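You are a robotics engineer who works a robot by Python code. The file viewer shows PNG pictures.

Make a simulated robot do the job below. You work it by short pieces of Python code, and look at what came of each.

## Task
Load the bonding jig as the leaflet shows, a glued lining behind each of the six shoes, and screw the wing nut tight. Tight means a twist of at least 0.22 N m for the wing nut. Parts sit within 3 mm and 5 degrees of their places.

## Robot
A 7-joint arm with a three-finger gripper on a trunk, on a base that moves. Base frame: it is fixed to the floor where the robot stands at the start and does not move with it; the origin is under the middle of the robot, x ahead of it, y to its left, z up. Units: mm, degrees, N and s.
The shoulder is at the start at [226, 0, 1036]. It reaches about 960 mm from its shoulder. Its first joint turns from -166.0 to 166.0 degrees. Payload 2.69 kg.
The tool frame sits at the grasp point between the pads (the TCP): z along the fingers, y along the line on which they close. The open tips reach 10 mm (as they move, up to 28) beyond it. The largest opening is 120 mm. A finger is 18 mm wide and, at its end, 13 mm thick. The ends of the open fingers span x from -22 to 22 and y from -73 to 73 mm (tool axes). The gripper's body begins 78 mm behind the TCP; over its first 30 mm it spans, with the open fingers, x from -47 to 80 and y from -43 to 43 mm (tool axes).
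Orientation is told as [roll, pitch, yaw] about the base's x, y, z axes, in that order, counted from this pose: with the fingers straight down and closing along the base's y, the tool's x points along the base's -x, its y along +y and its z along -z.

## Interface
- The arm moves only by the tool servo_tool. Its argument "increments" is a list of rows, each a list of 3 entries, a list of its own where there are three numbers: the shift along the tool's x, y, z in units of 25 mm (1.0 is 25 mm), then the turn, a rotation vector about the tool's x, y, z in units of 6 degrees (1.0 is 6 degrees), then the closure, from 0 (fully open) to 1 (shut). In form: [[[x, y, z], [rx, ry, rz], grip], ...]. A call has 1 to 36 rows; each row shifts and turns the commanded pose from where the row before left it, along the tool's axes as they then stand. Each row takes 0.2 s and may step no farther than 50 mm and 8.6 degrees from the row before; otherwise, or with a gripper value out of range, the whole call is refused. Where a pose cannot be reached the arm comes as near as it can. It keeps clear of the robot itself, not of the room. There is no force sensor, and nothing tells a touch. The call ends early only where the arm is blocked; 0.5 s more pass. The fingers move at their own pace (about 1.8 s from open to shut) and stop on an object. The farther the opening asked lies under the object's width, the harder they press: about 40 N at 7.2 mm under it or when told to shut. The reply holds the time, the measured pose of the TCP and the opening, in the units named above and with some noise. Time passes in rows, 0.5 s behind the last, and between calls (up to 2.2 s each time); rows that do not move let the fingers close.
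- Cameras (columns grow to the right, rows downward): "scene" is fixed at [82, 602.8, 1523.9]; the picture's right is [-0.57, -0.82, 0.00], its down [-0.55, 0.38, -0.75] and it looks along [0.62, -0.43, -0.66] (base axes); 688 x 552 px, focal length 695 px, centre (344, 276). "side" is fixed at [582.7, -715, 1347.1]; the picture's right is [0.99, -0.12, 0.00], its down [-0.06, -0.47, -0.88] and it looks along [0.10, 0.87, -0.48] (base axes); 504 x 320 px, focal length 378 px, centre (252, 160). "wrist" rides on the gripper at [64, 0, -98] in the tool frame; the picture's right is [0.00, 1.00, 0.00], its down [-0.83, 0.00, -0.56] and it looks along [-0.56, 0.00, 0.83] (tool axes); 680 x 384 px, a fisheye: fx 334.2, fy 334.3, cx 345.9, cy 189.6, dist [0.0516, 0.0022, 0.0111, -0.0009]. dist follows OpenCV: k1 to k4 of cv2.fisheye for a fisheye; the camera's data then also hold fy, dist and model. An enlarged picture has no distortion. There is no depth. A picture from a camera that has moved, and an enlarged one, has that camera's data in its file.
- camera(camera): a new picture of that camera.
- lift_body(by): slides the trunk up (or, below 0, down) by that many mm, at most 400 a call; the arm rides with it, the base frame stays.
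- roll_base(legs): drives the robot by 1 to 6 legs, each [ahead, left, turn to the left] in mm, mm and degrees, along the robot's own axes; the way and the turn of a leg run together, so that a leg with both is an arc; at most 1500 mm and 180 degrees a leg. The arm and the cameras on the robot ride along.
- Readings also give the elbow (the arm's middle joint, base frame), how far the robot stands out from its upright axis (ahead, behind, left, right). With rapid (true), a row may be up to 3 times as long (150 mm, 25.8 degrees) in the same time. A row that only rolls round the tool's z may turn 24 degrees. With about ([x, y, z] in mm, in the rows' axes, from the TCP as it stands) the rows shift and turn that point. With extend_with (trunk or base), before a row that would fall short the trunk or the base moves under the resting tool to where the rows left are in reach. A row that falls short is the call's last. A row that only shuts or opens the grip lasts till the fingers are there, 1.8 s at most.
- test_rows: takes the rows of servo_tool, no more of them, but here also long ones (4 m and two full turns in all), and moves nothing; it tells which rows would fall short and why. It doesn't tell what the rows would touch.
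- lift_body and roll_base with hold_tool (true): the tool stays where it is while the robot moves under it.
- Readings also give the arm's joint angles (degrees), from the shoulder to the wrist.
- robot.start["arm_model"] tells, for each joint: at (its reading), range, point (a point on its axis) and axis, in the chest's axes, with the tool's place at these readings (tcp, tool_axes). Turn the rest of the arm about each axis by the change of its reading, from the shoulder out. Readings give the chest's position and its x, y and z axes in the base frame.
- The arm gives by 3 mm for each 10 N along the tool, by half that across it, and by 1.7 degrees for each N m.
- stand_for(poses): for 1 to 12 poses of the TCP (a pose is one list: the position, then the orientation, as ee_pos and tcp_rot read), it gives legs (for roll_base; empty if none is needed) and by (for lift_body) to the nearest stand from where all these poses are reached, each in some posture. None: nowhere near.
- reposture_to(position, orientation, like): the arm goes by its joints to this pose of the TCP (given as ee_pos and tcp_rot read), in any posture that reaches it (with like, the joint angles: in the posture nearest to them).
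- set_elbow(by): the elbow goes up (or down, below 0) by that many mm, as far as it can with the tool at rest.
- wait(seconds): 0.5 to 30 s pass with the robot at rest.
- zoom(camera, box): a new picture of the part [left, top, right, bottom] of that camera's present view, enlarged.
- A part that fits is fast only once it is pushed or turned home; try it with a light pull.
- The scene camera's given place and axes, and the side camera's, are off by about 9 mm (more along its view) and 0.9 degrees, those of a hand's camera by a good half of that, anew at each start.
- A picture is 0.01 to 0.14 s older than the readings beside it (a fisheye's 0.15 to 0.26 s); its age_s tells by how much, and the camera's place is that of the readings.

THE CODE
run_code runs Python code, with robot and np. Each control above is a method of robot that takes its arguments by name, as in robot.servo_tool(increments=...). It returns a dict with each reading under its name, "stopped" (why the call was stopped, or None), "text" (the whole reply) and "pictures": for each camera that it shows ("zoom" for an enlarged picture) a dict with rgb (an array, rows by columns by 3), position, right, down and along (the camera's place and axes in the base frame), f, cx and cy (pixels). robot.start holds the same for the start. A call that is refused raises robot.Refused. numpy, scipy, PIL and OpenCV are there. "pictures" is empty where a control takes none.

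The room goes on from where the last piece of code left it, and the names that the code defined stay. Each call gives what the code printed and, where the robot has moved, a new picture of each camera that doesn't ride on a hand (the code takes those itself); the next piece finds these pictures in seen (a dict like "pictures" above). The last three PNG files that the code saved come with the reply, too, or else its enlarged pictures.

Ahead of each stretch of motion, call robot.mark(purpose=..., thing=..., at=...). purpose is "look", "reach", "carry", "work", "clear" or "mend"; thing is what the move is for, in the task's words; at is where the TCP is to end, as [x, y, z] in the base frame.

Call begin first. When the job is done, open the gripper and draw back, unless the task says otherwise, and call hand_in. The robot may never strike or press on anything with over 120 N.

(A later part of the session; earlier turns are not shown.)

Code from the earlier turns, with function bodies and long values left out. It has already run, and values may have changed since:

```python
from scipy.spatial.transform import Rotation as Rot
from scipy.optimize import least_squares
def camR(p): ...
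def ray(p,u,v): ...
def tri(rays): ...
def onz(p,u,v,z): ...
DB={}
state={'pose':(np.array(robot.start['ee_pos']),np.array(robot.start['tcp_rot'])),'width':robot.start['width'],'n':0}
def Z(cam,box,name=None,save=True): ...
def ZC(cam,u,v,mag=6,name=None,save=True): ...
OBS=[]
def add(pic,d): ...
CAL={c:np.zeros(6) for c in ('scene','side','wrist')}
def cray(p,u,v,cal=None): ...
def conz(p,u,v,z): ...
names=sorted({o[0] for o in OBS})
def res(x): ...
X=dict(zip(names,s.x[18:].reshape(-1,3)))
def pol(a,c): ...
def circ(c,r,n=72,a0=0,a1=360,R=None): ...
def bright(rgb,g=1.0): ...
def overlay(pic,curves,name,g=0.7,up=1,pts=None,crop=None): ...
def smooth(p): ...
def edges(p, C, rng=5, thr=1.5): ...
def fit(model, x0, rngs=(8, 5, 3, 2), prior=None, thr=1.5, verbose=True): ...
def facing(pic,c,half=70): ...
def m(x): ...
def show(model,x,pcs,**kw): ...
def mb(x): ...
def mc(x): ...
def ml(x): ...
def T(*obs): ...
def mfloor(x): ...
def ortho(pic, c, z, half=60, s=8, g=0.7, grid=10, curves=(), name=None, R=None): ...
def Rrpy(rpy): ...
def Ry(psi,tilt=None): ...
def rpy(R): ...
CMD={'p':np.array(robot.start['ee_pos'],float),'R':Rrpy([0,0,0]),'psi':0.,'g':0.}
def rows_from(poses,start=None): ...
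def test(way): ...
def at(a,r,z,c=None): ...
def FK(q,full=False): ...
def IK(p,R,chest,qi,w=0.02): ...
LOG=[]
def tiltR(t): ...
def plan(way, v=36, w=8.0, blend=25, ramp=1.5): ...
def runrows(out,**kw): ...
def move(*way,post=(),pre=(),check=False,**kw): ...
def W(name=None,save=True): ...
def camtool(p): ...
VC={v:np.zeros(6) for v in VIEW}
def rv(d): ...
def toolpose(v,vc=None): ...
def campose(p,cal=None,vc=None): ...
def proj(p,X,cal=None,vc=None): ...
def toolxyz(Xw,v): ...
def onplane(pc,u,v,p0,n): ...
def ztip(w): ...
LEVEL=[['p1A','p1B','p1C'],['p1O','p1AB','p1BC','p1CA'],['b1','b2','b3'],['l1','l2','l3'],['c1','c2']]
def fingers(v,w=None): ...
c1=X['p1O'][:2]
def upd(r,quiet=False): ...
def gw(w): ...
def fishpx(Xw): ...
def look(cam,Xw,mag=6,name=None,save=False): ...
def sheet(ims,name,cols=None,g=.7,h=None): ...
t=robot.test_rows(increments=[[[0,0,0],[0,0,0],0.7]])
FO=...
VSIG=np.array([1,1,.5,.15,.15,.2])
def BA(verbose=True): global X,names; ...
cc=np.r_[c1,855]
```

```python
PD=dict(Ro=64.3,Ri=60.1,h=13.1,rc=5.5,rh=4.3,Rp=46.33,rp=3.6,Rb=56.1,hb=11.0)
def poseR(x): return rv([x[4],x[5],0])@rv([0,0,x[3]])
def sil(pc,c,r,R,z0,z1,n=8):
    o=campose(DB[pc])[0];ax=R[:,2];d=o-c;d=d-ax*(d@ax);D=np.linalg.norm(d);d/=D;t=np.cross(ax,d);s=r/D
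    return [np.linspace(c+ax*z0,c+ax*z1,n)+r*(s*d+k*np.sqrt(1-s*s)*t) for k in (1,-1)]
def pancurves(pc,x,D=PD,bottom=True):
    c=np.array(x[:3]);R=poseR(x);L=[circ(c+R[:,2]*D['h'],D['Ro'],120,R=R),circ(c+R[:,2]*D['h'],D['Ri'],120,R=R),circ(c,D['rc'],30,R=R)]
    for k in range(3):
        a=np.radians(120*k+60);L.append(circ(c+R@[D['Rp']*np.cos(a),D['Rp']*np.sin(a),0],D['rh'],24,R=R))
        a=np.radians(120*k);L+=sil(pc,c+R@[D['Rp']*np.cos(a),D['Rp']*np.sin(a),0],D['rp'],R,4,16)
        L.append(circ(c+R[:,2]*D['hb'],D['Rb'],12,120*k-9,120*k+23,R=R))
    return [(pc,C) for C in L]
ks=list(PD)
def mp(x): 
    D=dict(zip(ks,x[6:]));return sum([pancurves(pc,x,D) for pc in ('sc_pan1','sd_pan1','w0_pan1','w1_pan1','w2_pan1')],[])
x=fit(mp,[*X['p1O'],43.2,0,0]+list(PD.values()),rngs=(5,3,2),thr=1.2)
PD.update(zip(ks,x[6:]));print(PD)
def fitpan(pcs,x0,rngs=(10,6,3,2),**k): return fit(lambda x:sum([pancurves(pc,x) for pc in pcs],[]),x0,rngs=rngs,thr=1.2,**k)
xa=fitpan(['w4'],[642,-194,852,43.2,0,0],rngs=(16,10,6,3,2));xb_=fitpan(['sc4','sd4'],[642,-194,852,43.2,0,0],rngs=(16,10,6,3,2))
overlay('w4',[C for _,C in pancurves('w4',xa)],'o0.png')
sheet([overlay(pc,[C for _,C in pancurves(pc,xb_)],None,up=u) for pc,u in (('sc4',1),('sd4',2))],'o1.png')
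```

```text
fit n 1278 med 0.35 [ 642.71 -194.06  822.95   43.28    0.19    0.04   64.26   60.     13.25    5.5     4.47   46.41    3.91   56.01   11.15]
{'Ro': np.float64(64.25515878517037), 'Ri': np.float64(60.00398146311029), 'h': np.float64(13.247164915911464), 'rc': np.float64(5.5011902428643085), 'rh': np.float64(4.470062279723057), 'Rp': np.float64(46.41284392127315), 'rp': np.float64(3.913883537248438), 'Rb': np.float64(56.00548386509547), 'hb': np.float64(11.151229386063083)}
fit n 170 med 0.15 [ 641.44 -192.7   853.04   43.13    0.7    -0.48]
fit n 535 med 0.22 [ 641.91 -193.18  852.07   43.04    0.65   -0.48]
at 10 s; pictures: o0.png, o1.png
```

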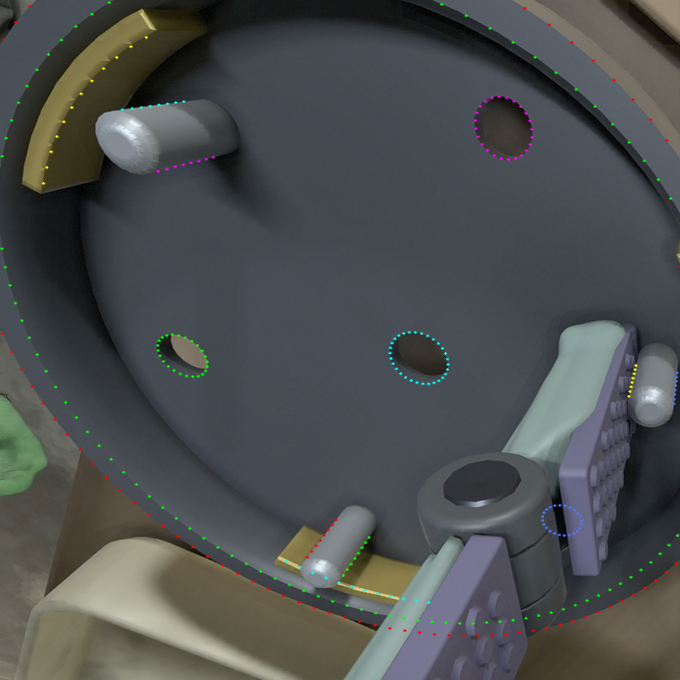

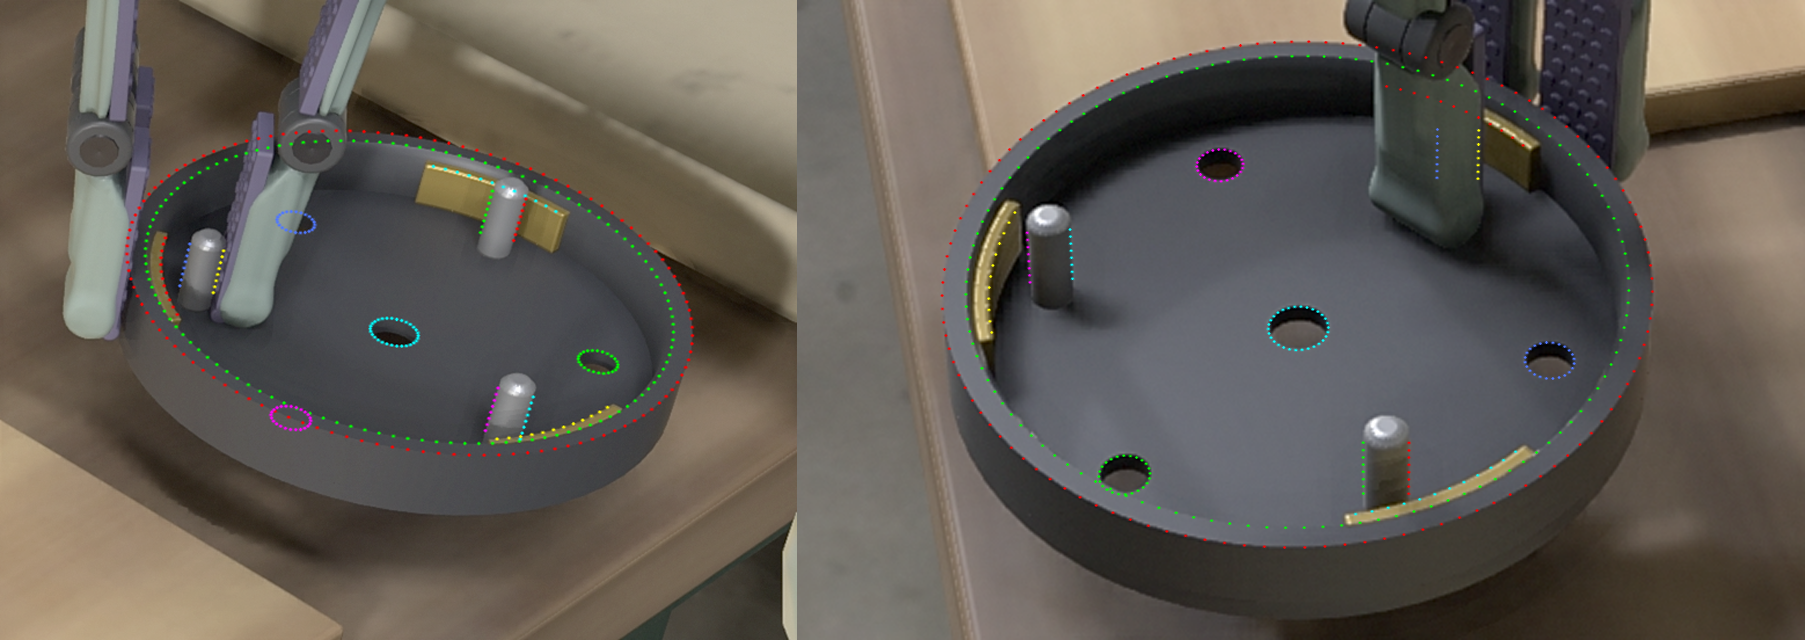

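```python
def held(x):
    # part pose (x,y,z,yaw,tx,ty) -> in commanded tool frame
    return CMD['R'].T@(np.array(x[:3])-CMD['p']),CMD['R'].T@poseR(x)
def toolfor(h,c,yaw,psi_hint,tilt=(0,0)):
    R=poseR([0,0,0,yaw,*tilt])@h[1].T;p=np.array(c,float)-R@h[0]
    s=least_squares(lambda y:np.degrees(Rot.from_matrix(Ry(y[0],tiltR(y[1:]))@R.T).as_rotvec()),[psi_hint,0,0])
    return dict(p=p,psi=s.x[0],tilt=s.x[1:])
def partpose(h):
    R=CMD['R']@h[1];p=CMD['p']+CMD['R']@h[0]
    y0=np.degrees(np.arctan2(R[1,0],R[0,0]))
    s=least_squares(lambda y:np.degrees(Rot.from_matrix(poseR([0,0,0,*y])@R.T).as_rotvec()),[y0,0,0]);return np.r_[p,s.x]
H=held(xb_);J=X['stud'][:2].copy()
t=toolfor(H,[*J,934],-28.3,-118);print(t)
robot.mark(purpose='carry',thing='first pan onto the base',at=list(map(float,t['p']-[0,0,84])))
move(dict(p=[682,-110,950],psi=-56,b=50),dict(t,p=t['p']+[5,-60,18],psi=t['psi']+6,b=50),t,check=True,v=32)
n=state['n'];cc=np.r_[J,925]
look('wrist',cc+[0,0,9],2.6,'w5');look('side',cc,5,'sd5');look('scene',cc,5,'sc5')
xs=partpose(H);print(xs)
xa=fitpan(['w5'],xs);xb_=fitpan(['sc5','sd5'],xs,rngs=(16,10,6,3,2))
overlay('w5',[C for _,C in pancurves('w5',xa)]+[circ(X['stud'],3.8,20)],'o0.png')
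sheet([overlay(pc,[C for _,C in pancurves(pc,xb_)],None,up=u) for pc,u in (('sc5',1),('sd5',2))],'o1.png')
```

```text
{'p': array([652.31, 195.46, 963.59]), 'psi': np.float64(-118.24327555229895), 'tilt': array([0.24, 0.77])}
v 5 t 13.2 pos [654.72 196.97 963.64] w 21.0 | cam-cmd [2.41 1.5  0.05] [-0.5  -0.06  0.03] ee-cmd [2.19 2.04 1.31] | q [ 56. 111. -76. 117. -65.  93.   3.] 
[605.45 221.58 934.   -28.3    0.     0.  ]
fit n 205 med 0.18 [608.1  223.1  934.96 -28.54  -0.78   0.05]
fit n 431 med 0.38 [606.4  223.35 935.76 -28.66  -0.55   0.33]
at 13 s; pictures: scene, side, o0.png, o1.png
```

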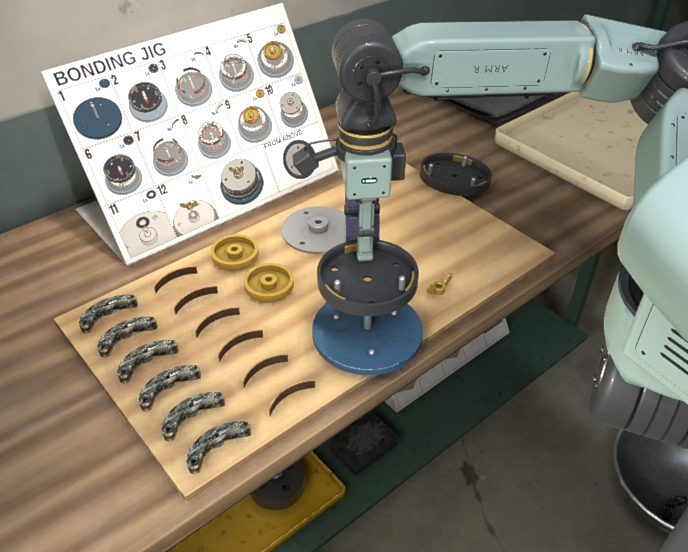

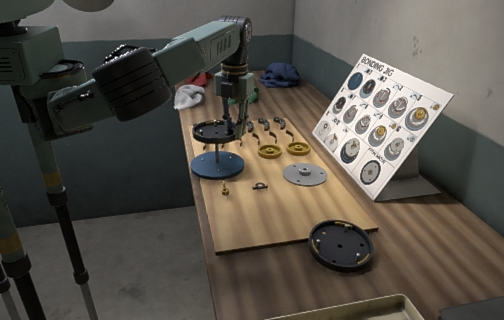

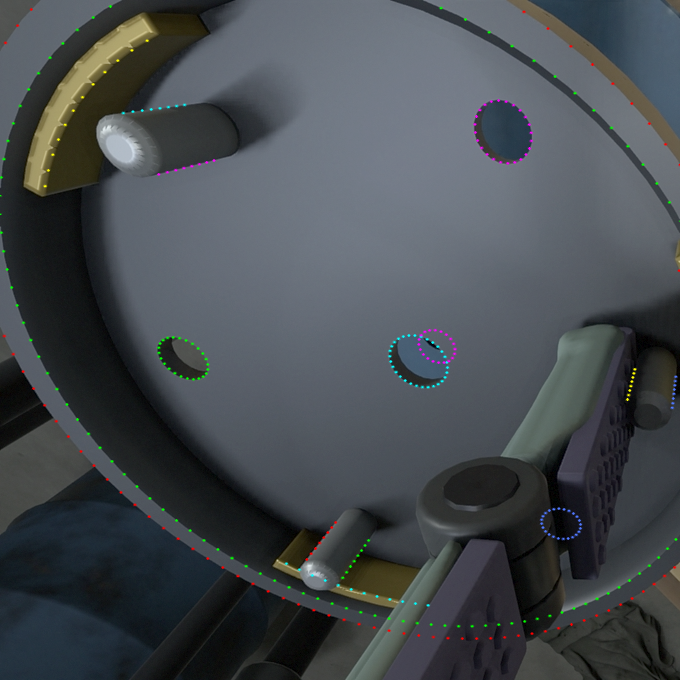

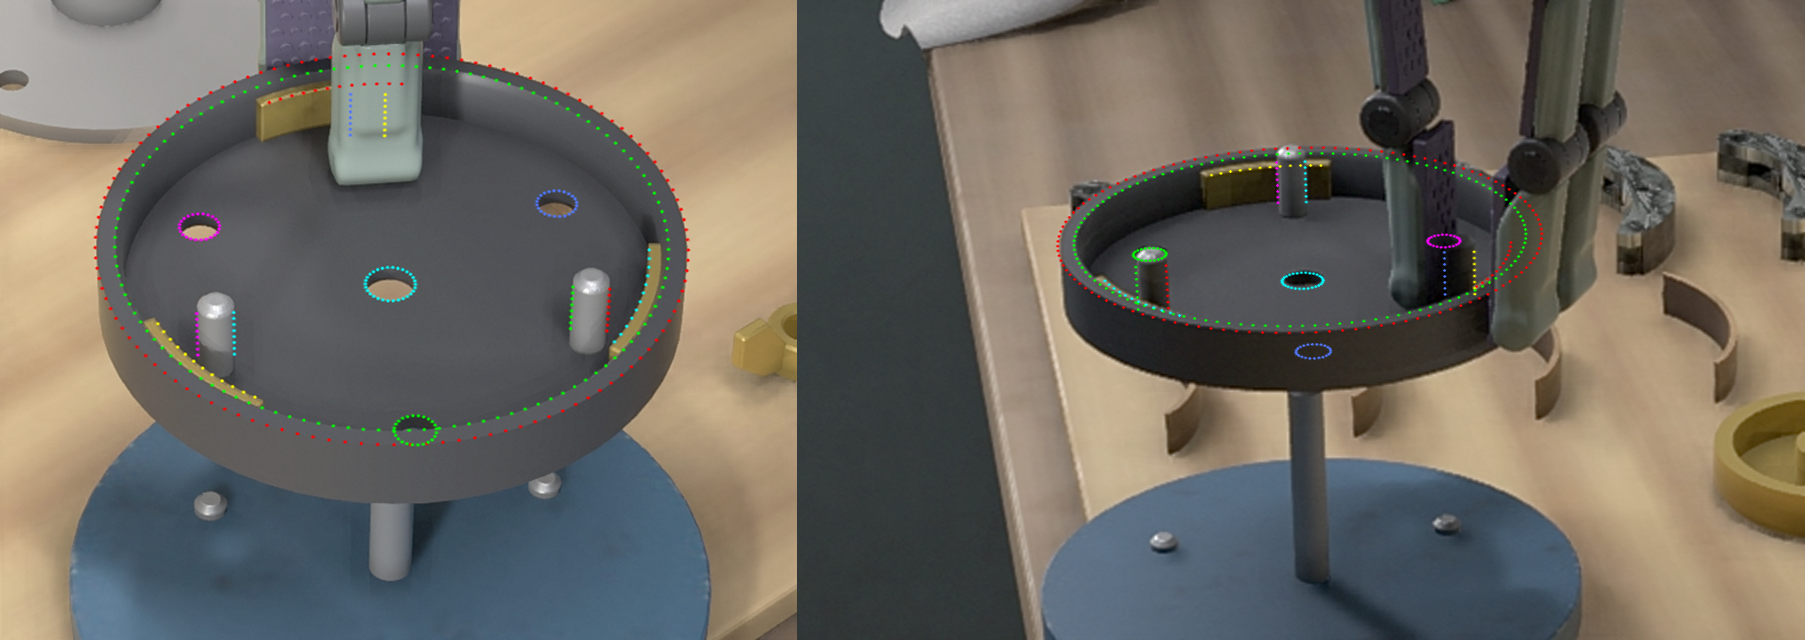

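```python
def scaled(s): return {k:v*s for k,v in PD.items()}
xs2=fit(lambda x:sum([pancurves(pc,x,scaled(x[6])) for pc in ('sc5','sd5')],[]),np.r_[xb_,1],rngs=(3,2),thr=1.2);print(xs2[6])
def mstud(x):
    L=[];R=rv([x[3],x[4],0])
    for pc in ('sc_base','sd_base','w0_base'): L+=[(pc,C) for C in sil(pc,np.array([x[0],x[1],900.]),x[2],R,-45,2,30)]
    return L
xst=fit(mstud,[*J,5,0,0],rngs=(5,3,2),thr=1.)
xst=fit(lambda x:[m_ for m_ in mstud(x) if m_[0]!='w0_base'],xst,rngs=(3,2),thr=1.)
def mb(x):
    return [(pc,circ([x[0],x[1],x[2]],x[3],120)) for pc in ('sc_base','sd_base')]
xbase=fit(mb,[*J,846,75])
look('wrist',[*J,930],6,'w5h');sheet(['w5h'],'o0.png')
overlay('sc_base',[C for q,C in mstud(xst)+mb(xbase) if q=='sc_base'],'o1.png',up=2);
```

```text
fit n 458 med 0.2 [606.31 223.45 935.89 -28.61  -0.6    0.16   1.  ]
0.9968915969175226
fit n 134 med 0.1 [605.69 221.1    4.9    0.24   0.11]
fit n 75 med 0.18 [605.75 221.07   4.9    0.24   0.14]
fit n 154 med 0.22 [605.5  221.44 845.5   75.04]
at 13 s; pictures: o0.png, o1.png
```

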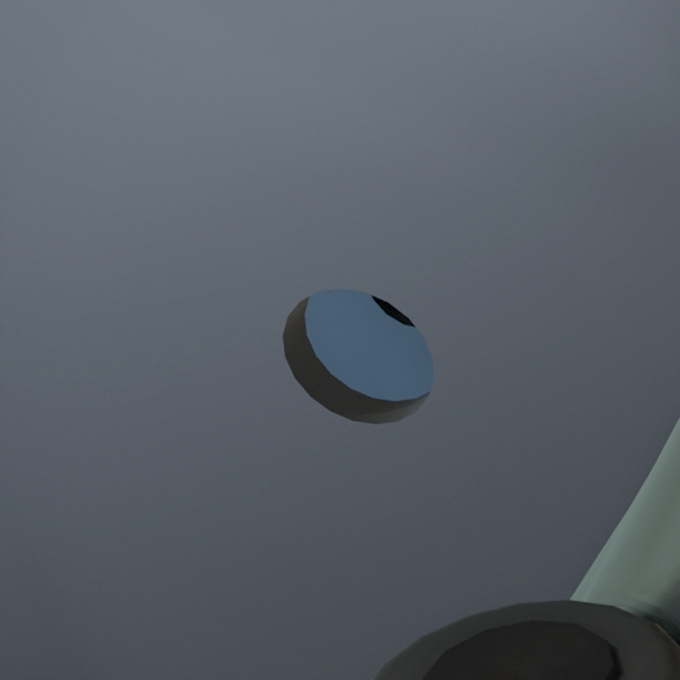

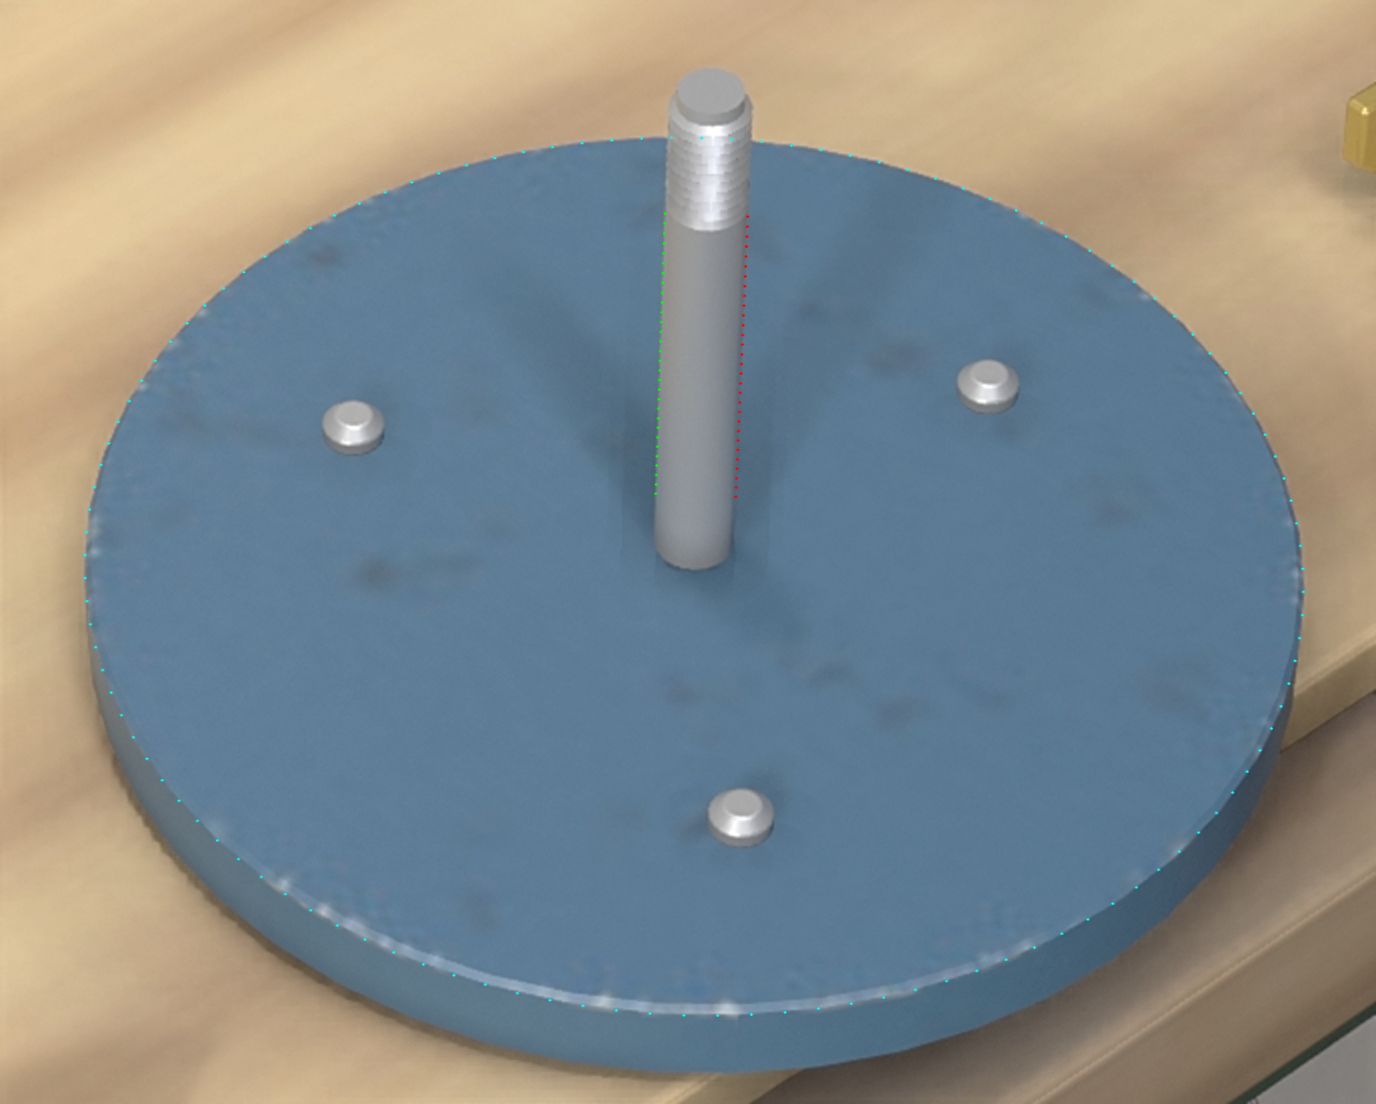

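```python
J=np.array([605.75,221.08])
H=held(xs2)
t=toolfor(H,[*J,928.5],-28.3,-118);move(t,v=5)
def panlook(z,tag,x0=None,cams=('scene','side')):
    pcs=[]
    for c in cams: look(c,np.r_[J,z-3],5.5,c+tag);pcs.append(c+tag)
    x0=partpose(H) if x0 is None else x0
    x=fit(lambda x:sum([pancurves(pc,x,scaled(x[6])) for pc in pcs],[]),np.r_[x0[:6],1],rngs=(10,6,3,2),thr=1.2)
    sheet([overlay(pc,[C for _,C in pancurves(pc,x,scaled(x[6]))],None,up=2 if 'side' in pc else 1) for pc in pcs],'o1.png')
    return x
x=panlook(928,'6')
look('wrist',[*J,925],6,'w5h');overlay('w5h',[],'o0.png');
```

```text
v 6 t 14.3 pos [651.4  192.94 956.39] w 21.0 | cam-cmd [-0.42 -0.11  0.36] [ 0.09 -0.24  0.02] ee-cmd [-0.22  0.65  0.17] | q [ 57. 110. -76. 118. -66.  92.   2.] 
fit n 468 med 0.21 [604.63 220.19 928.75 -28.33   0.54  -0.2    1.  ]
at 14 s; pictures: scene, side, o1.png, o0.png
```

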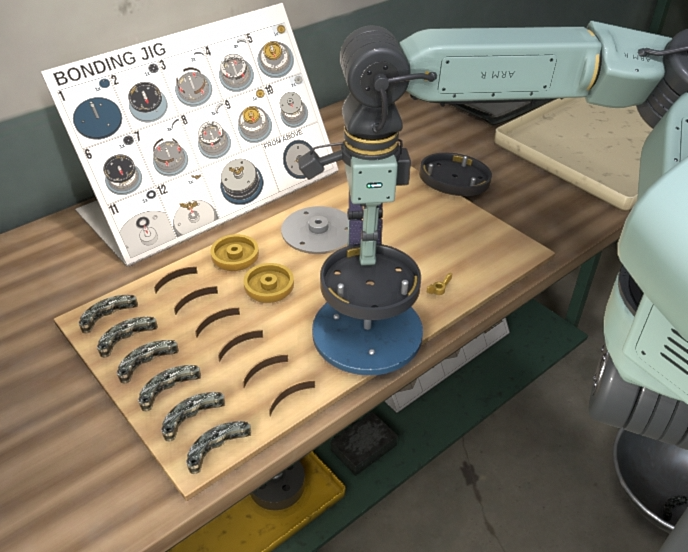

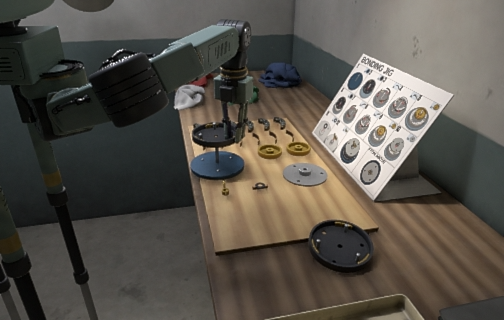

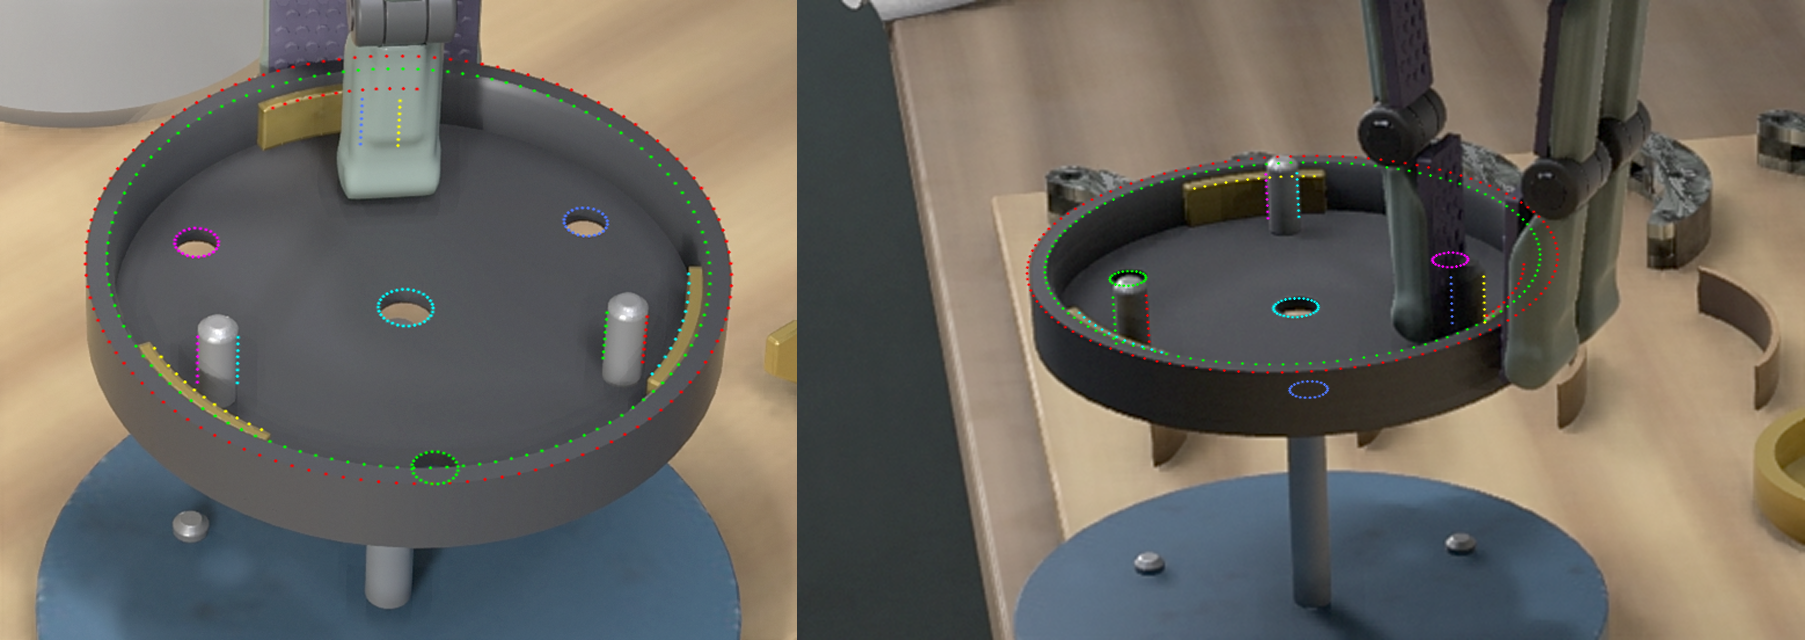

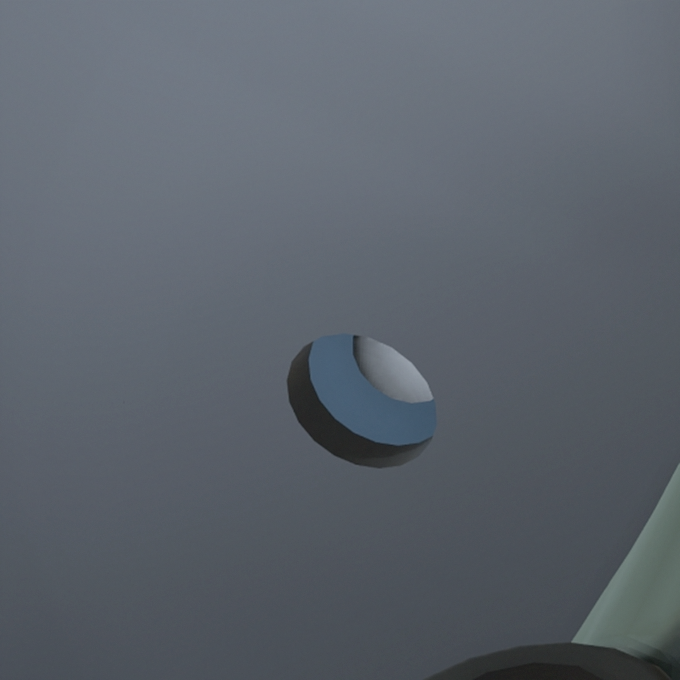

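```python
H=held(x)
t=toolfor(H,[*J,927],-28.3,-118,tilt=(0.25,-0.05))
move(dict(t,b=0),dict(dp=[0,0,-11],v=4),v=3)
x=panlook(916,'7')
```

```text
v 7 t 15.8 pos [653.08 194.58 943.3 ] w 21.0 | cam-cmd [0.06 0.47 0.01] [-0.1   0.07  0.06] ee-cmd [0.97 1.79 1.61] | q [ 56. 109. -78. 119. -67.  91.   2.] 
fit n 452 med 0.17 [606.39 221.12 915.96 -28.32   0.21   0.38   1.  ]
at 16 s; pictures: scene, side, o1.png
```

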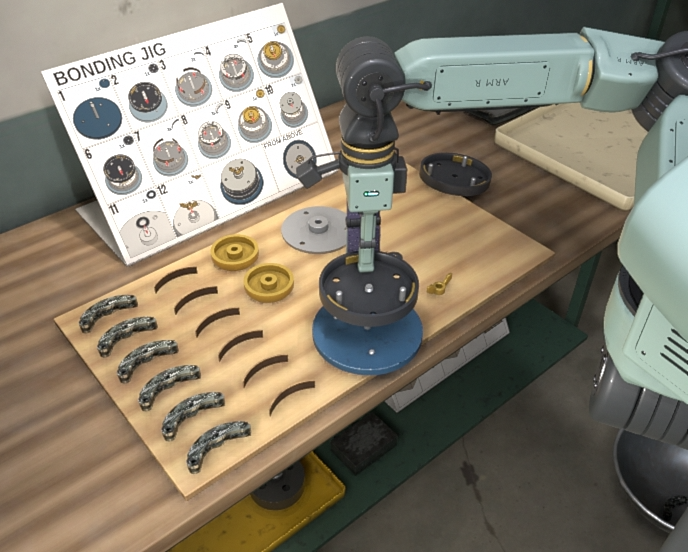

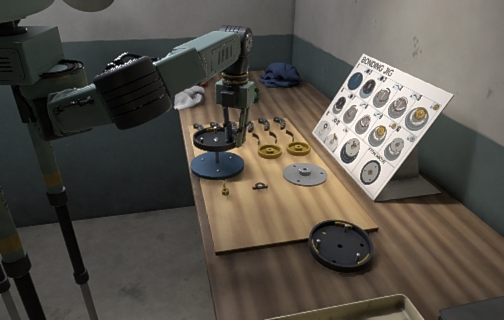

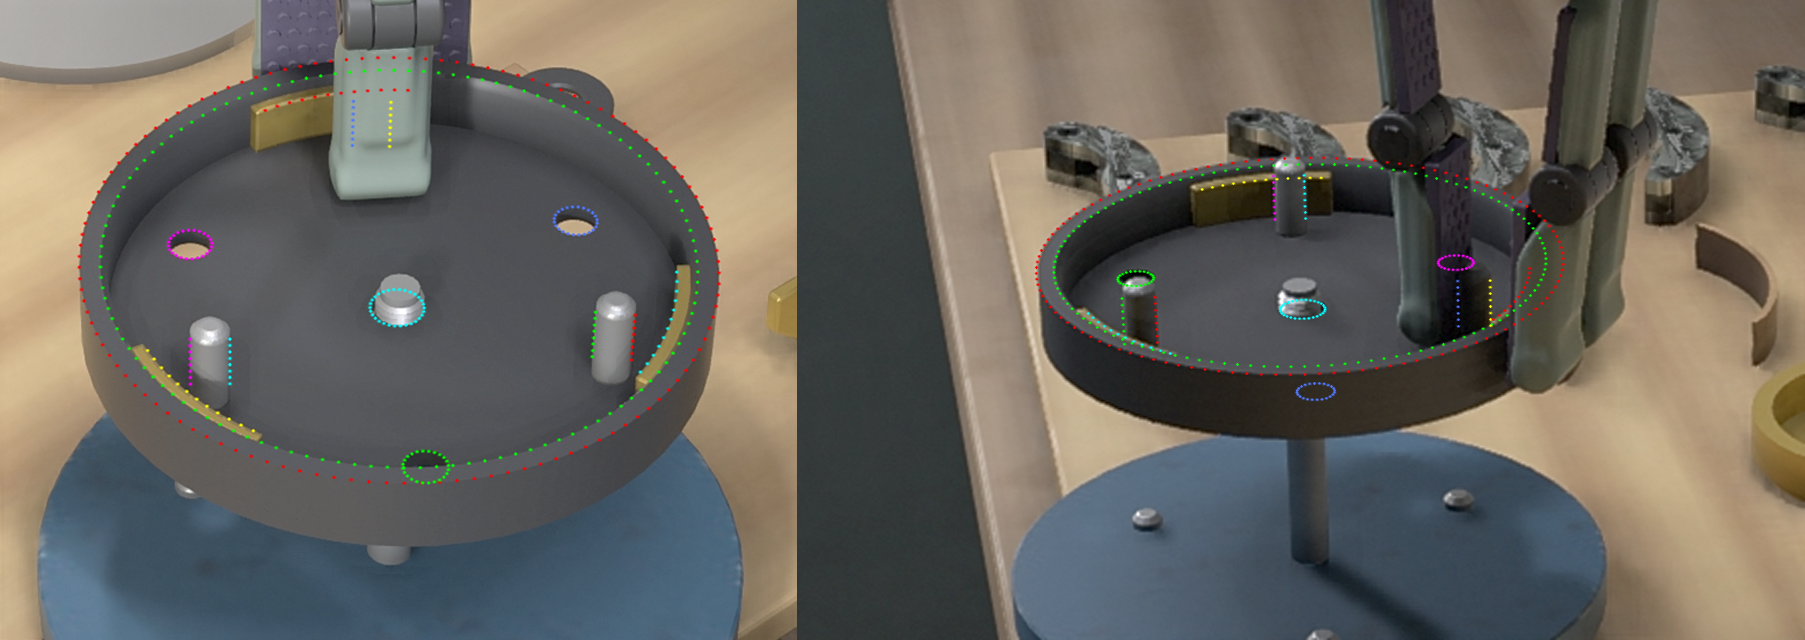

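```python
move(dict(dp=[-0.7,0.2,-12],v=8,b=3),dict(dp=[-0.1,0.1,-44],v=12,b=3),dict(dp=[0,0,-10],v=4))
x=panlook(850,'8')
look('wrist',[*J,850],2.6,'w8');xa=fitpan(['w8'],x[:6]);overlay('w8',[],'o0.png');
```

```text
v 8 t 17.9 pos [654.7  194.55 878.6 ] w 21.0 | cam-cmd [2.47 0.14 1.31] [-0.06 -0.23  0.08] ee-cmd [1.47 0.19 0.81] | q [ 56. 105. -86. 122. -74.  86.   4.] 
fit n 473 med 0.16 [606.   221.17 850.72 -28.63   0.3    0.31   1.  ]
fit n 185 med 0.19 [608.1  221.04 850.37 -28.42  -0.12   0.29]
at 18 s; pictures: scene, side, o1.png, o0.png
```

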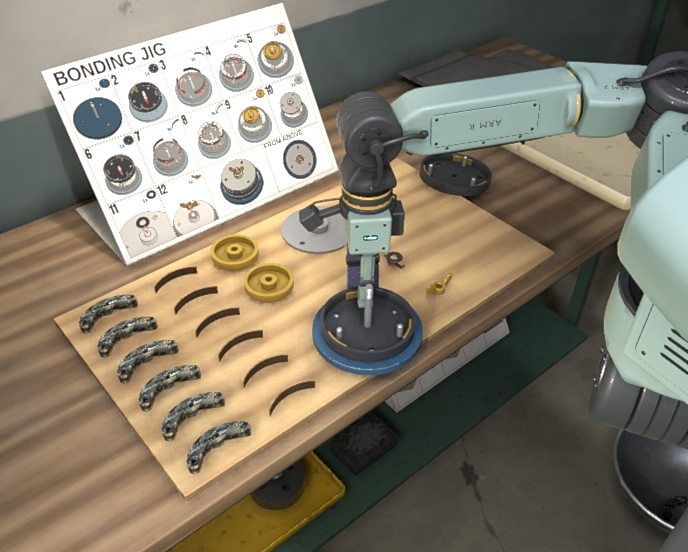

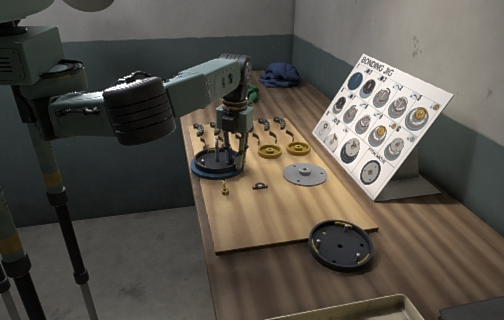

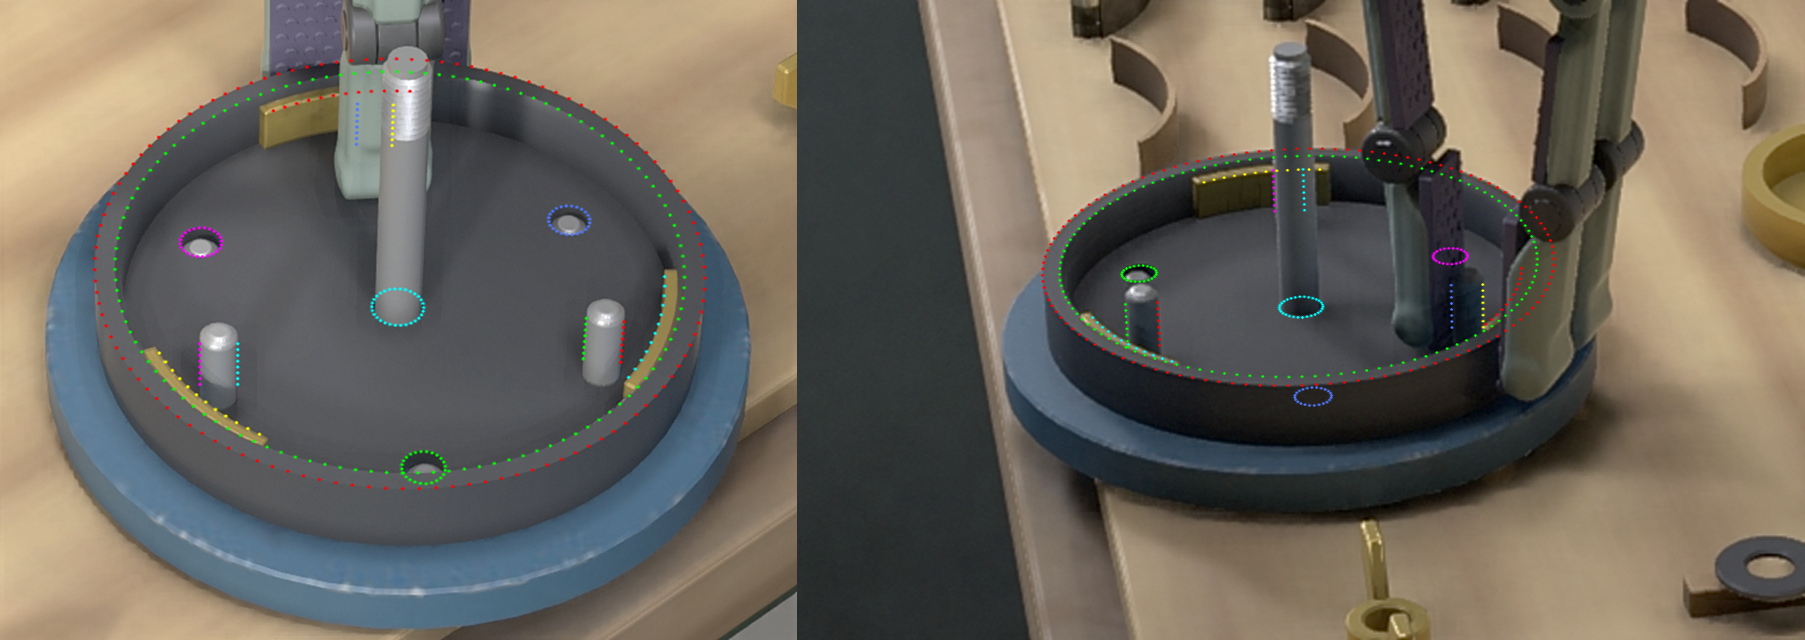

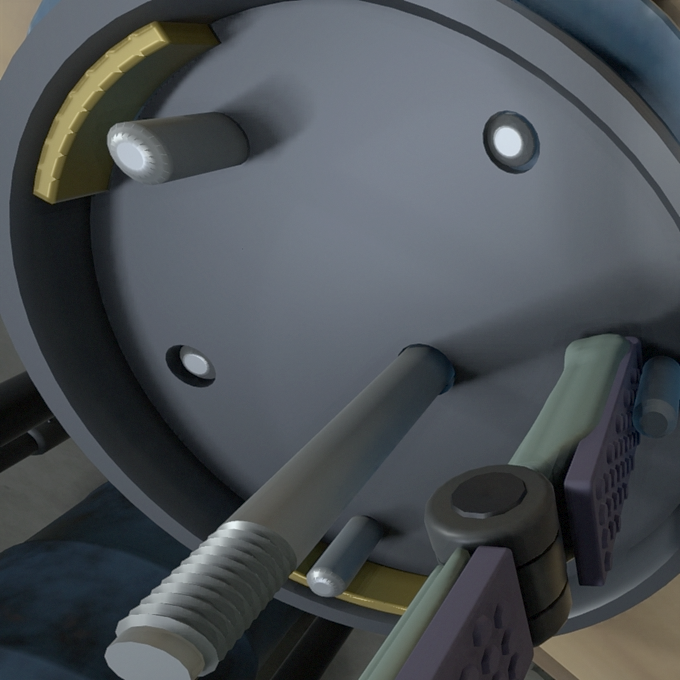

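```python
LD=dict(Ri=56.0,t=2.2,beta=38.3,h=14.1)
def lincurves(pc,x,D=LD,ends=True):
    # x: point on the inner top edge at mid arc (x,y,z), outward direction angle, tilts
    R=poseR(x);m=np.array(x[:3]);c=m-R[:,0]*D['Ri'];o=campose(DB[pc])[0];b=D['beta']
    L=[circ(c,D['Ri'],50,-b+2,b-2,R=R),circ(c,D['Ri']+D['t'],40,-b+10,b-10,R=R)]
    a=np.radians(np.linspace(-b+2,b-2,40));n=np.stack([np.cos(a),np.sin(a),0*a],1)@R.T
    P=c+n*D['Ri']-R[:,2]*D['h'];vis=((o-P)*n).sum(1)<0
    key=(pc,'v')
    L.append(P+n*(D['t']*(~vis))[:,None])
    if ends:
        for s in (-1,1):
            e=c+R@[D['Ri']*np.cos(np.radians(b)),s*D['Ri']*np.sin(np.radians(b)),0]
            L.append(np.linspace(e-R[:,2]*1,e-R[:,2]*(D['h']-1),10))
    return [(pc,C) for C in L]
a,b=T(('sc_lin12',331,466),('sd_lin123',122,155))[0],T(('sc_lin12',604,293),('sd_lin123',137,210))[0];print(a,b,np.linalg.norm(a-b))
al=np.degrees(np.arctan2(b[0]-a[0],a[1]-b[1]));u=np.array([np.cos(np.radians(al)),np.sin(np.radians(al)),0]);m0=(a+b)/2+u*12.1;print(al,m0)
kl=list(LD)
def ml_(x): 
    D=dict(zip(kl,x[7:]));return sum([lincurves(pc,[*x[3*i:3*i+2],x[6],x[3*i+2],0,0],D) for i in (0,1) for pc in ('sc_lin12','sd_lin123')],[])
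x=fit(ml_,[*m0[:2],al,*(m0+u*55.5)[:2],al,m0[2]]+list(LD.values()),rngs=(6,4,2),thr=2)
LD.update(zip(kl,x[7:]));print(LD)
LIN=[];zl=x[6]
for i in range(6):
    pcs=[['sc_lin12','sc_lin34','sc_lin56'][i//2],['sd_lin123','sd_lin456'][i//3]]
    p=x[:2]+(x[3:5]-x[:2])*i
    y=fit(lambda y:sum([lincurves(pc,[*y,0,0]) for pc in pcs],[]),[*p,zl,x[2]],rngs=(8,5,3,2),thr=2);LIN.append(np.r_[y,0,0])
overlay('sc_lin12',[C for q,C in ml_(x) if q=='sc_lin12'],'o0.png',up=2)
overlay('sd_lin456',[C for y in LIN[2:] for q,C in lincurves('sd_lin456',y)],'o1.png',up=2);
```

```text
[557.71 399.51 847.18] [565.26 330.23 847.44] 69.68833834153295
6.218509593299204 [573.52 366.18 847.31]
fit n 455 med 0.11 [573.46 366.16   6.25 630.26 372.4    6.24 847.17  55.26   2.19  38.83  14.19]
{'Ri': np.float64(55.25865302504026), 't': np.float64(2.1879461465798844), 'beta': np.float64(38.83486255865113), 'h': np.float64(14.188550139718112)}
fit n 224 med 0.1 [573.41 366.2  847.24   6.27]
fit n 226 med 0.09 [630.29 372.38 847.12   6.22]
fit n 222 med 0.11 [687.14 378.6  847.06   6.18]
fit n 222 med 0.11 [743.98 384.84 847.04   6.2 ]
fit n 217 med 0.1 [800.84 391.13 846.99   6.22]
fit n 199 med 0.09 [857.68 397.29 846.98   6.13]
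at 18 s; pictures: o0.png, o1.png
```

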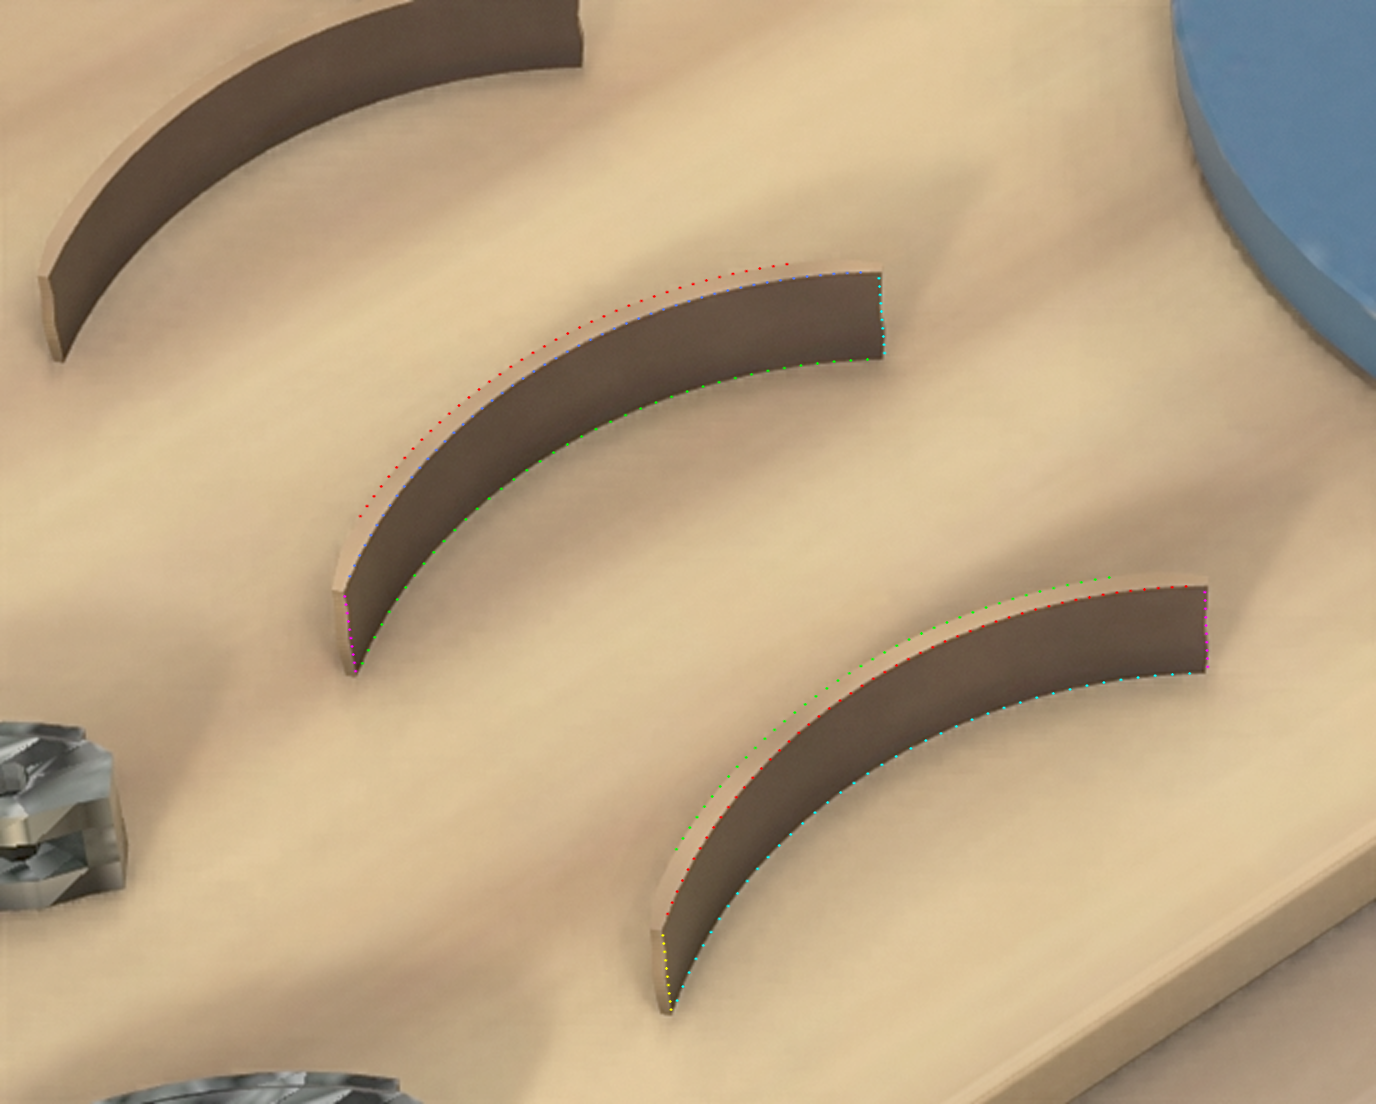

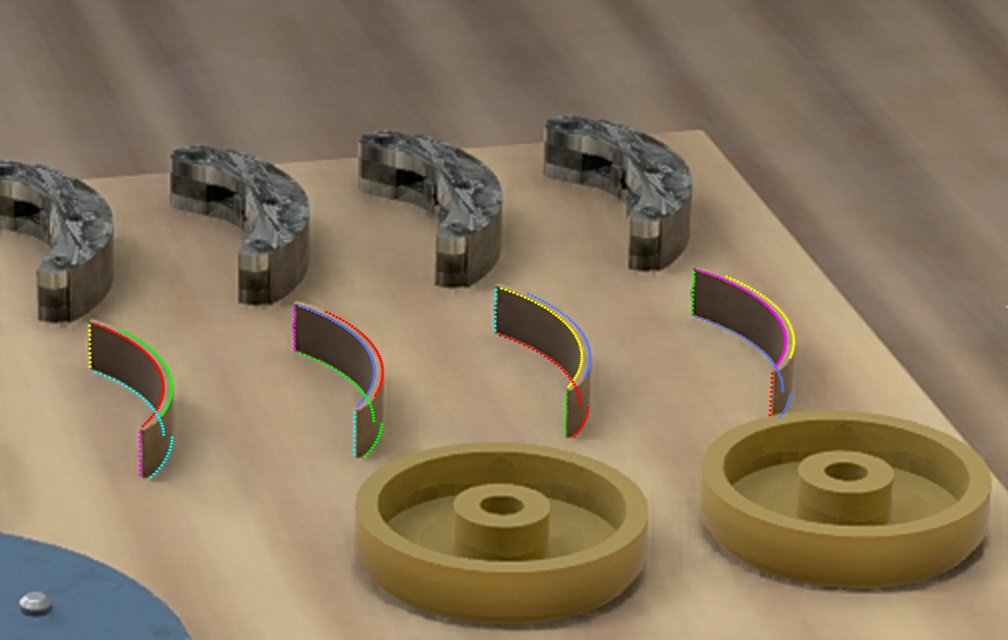

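```python
robot.mark(purpose='clear',thing='first pan',at=[655.,200.,925.])
move(dict(dp=[0,0,14],v=14),pre=[gw(32)]*2)
def lin_grasp(y,depth=4.0):
    u=np.array([np.cos(np.radians(y[3])),np.sin(np.radians(y[3])),0])
    return np.array(y[:3])+u*0.7+[0,0,ztip(2)-depth],y[3]-90
G,ps=lin_grasp(LIN[0])
robot.mark(purpose='reach',thing='first lining',at=list(map(float,G)))
move(dict(p=[657,205,935],b=30),dict(p=[645,295,940],psi=-100,tilt=[0,0],g=gw(14),b=50),dict(p=G+[0,0,32],psi=ps,b=15),dict(p=G+[0,0,10],v=10),check=True)
look('wrist',LIN[0][:3],3.2,'w10');look('scene',LIN[0][:3]+[0,0,10],6,'sc10');look('side',LIN[0][:3]+[0,0,10],6,'sd10')
n=state['n']
overlay('w10',[C for q,C in lincurves('w10',LIN[0])]+fingers(n,state['width']),'o0.png')
sheet([overlay(pc,fingers(n,state['width']),None,up=2) for pc in ('sc10','sd10')],'o1.png',h=700)
```

```text
v 9 t 19.5 pos [651.6  193.8  891.33] w 21.0 | cam-cmd [-0.63 -0.61  0.04] [-0.34 -0.32  0.02] ee-cmd [ 0.47  0.49 -0.79] | q [ 56. 106. -84. 122. -73.  86.   4.] 
v 10 t 21.7 pos [592.63 350.63 922.54] w 22.0 | cam-cmd [ 18.53 -15.65  43.36] [-1.82  1.19  0.31] ee-cmd [ 19.4  -14.78  43.81] | q [ 31. 109. -81. 120. -68.  90.  -6.] stopped in row 9: the arm was blocked; the commanded pose is now the measured one
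time_s: 21.7
ee_pos: [593.5, 351.5, 923.0]
tcp_rot: [-1.5, -1.7, -83.6]
width: 22.0
joint angles: [31.4, 109.3, -80.8, 120.1, -67.5, 89.8, -6.5]
elbow: [563.3, 0.6, 1158.6]
joints allow a turn about the tool's z of: [180.0, -170.0]
trunk travel left (down, up): [-613.0, 0.0]
robot x, y, heading: [32.4, 146.8, -0.0]
stands out: [626.0, 306.0, 306.0, 306.0]
chest position: [157.6, 145.3, 1033.2]
chest axes: [[1.0, -0.0011, -0.0006], [0.0011, 1.0, 0.0005], [0.0006, -0.0005, 1.0]]
stopped in row 9: the arm was blocked; the commanded pose is now the measured one
Traceback (most recent call last):
  File "code37", line 9, in <module>
    move(dict(p=[657,205,935],b=30),dict(p=[645,295,940],psi=-100,tilt=[0,0],g=gw(14),b=50),dict(p=G+[0,0,32],psi=ps,b=15),dict(p=G+[0,0,10],v=10),check=True)
    ~~~~^^^^^^^^^^^^^^^^^^^^^^^^^^^^^^^^^^^^^^^^^^^^^^^^^^^^^^^^^^^^^^^^^^^^^^^^^^^^^^^^^^^^^^^^^^^^^^^^^^^^^^^^^^^^^^^^^^^^^^^^^^^^^^^^^^^^^^^^^^^^^^^^^^^^^^
  File "code20", line 54, in move
    return runrows(out)
  File "code20", line 44, in runrows
    if r['stopped'] or 'short' in r['text']: print(r['text']); raise RuntimeError('stopped')
                                                               ^^^^^^^^^^^^^^^^^^^^^^^^^^^^^
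RuntimeError: stopped
at 22 s; pictures: scene, side
```

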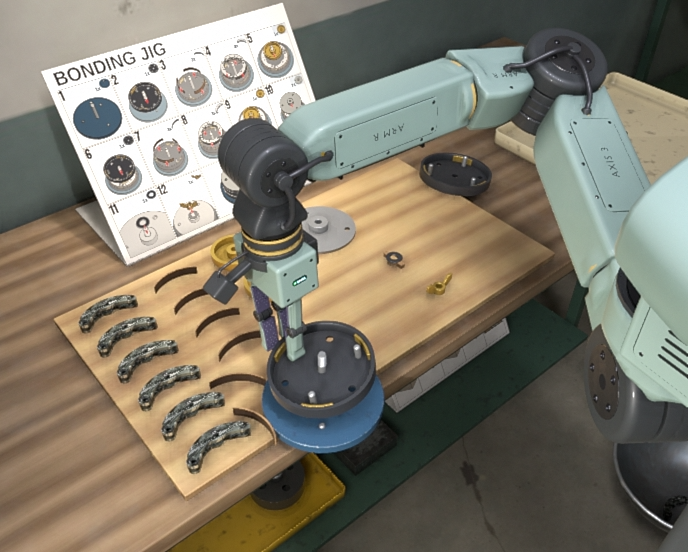

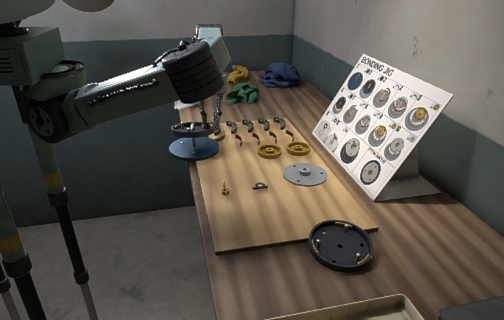

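```python
def move(*way,post=(),pre=(),check=False,**kw):
    k0=np.r_[CMD['p'],CMD['psi'],CMD['tilt']]
    g0=CMD['g']
    if len(pre): CMD['g']=pre[-1]
    out=plan(list(way),**kw) if way else []
    CMD['g']=g0
    out=[(k0,g) for g in pre]+out
    out+=[((out[-1][0] if out else k0),g) for g in post]
    if check:
        t=robot.test_rows(increments=rows_from([(k[:3],Ry(k[3],tiltR(k[4:])),g) for k,g in out[:36]]))['text']
        if 'every row' not in t: print(t); raise RuntimeError('reach')
    return runrows(out)
ZC('scene',322,385,4.2,'sc10',False);ZC('side',200,140,6,'sd10',False);ZC('scene',255,405,6,'sc10b',False)
W('w10full')
sheet(['sc10'],'o0.png',h=1104);sheet(['sd10','sc10b'],'o1.png',h=640)
```

```text
at 22 s; pictures: w10full.png, o0.png, o1.png
```

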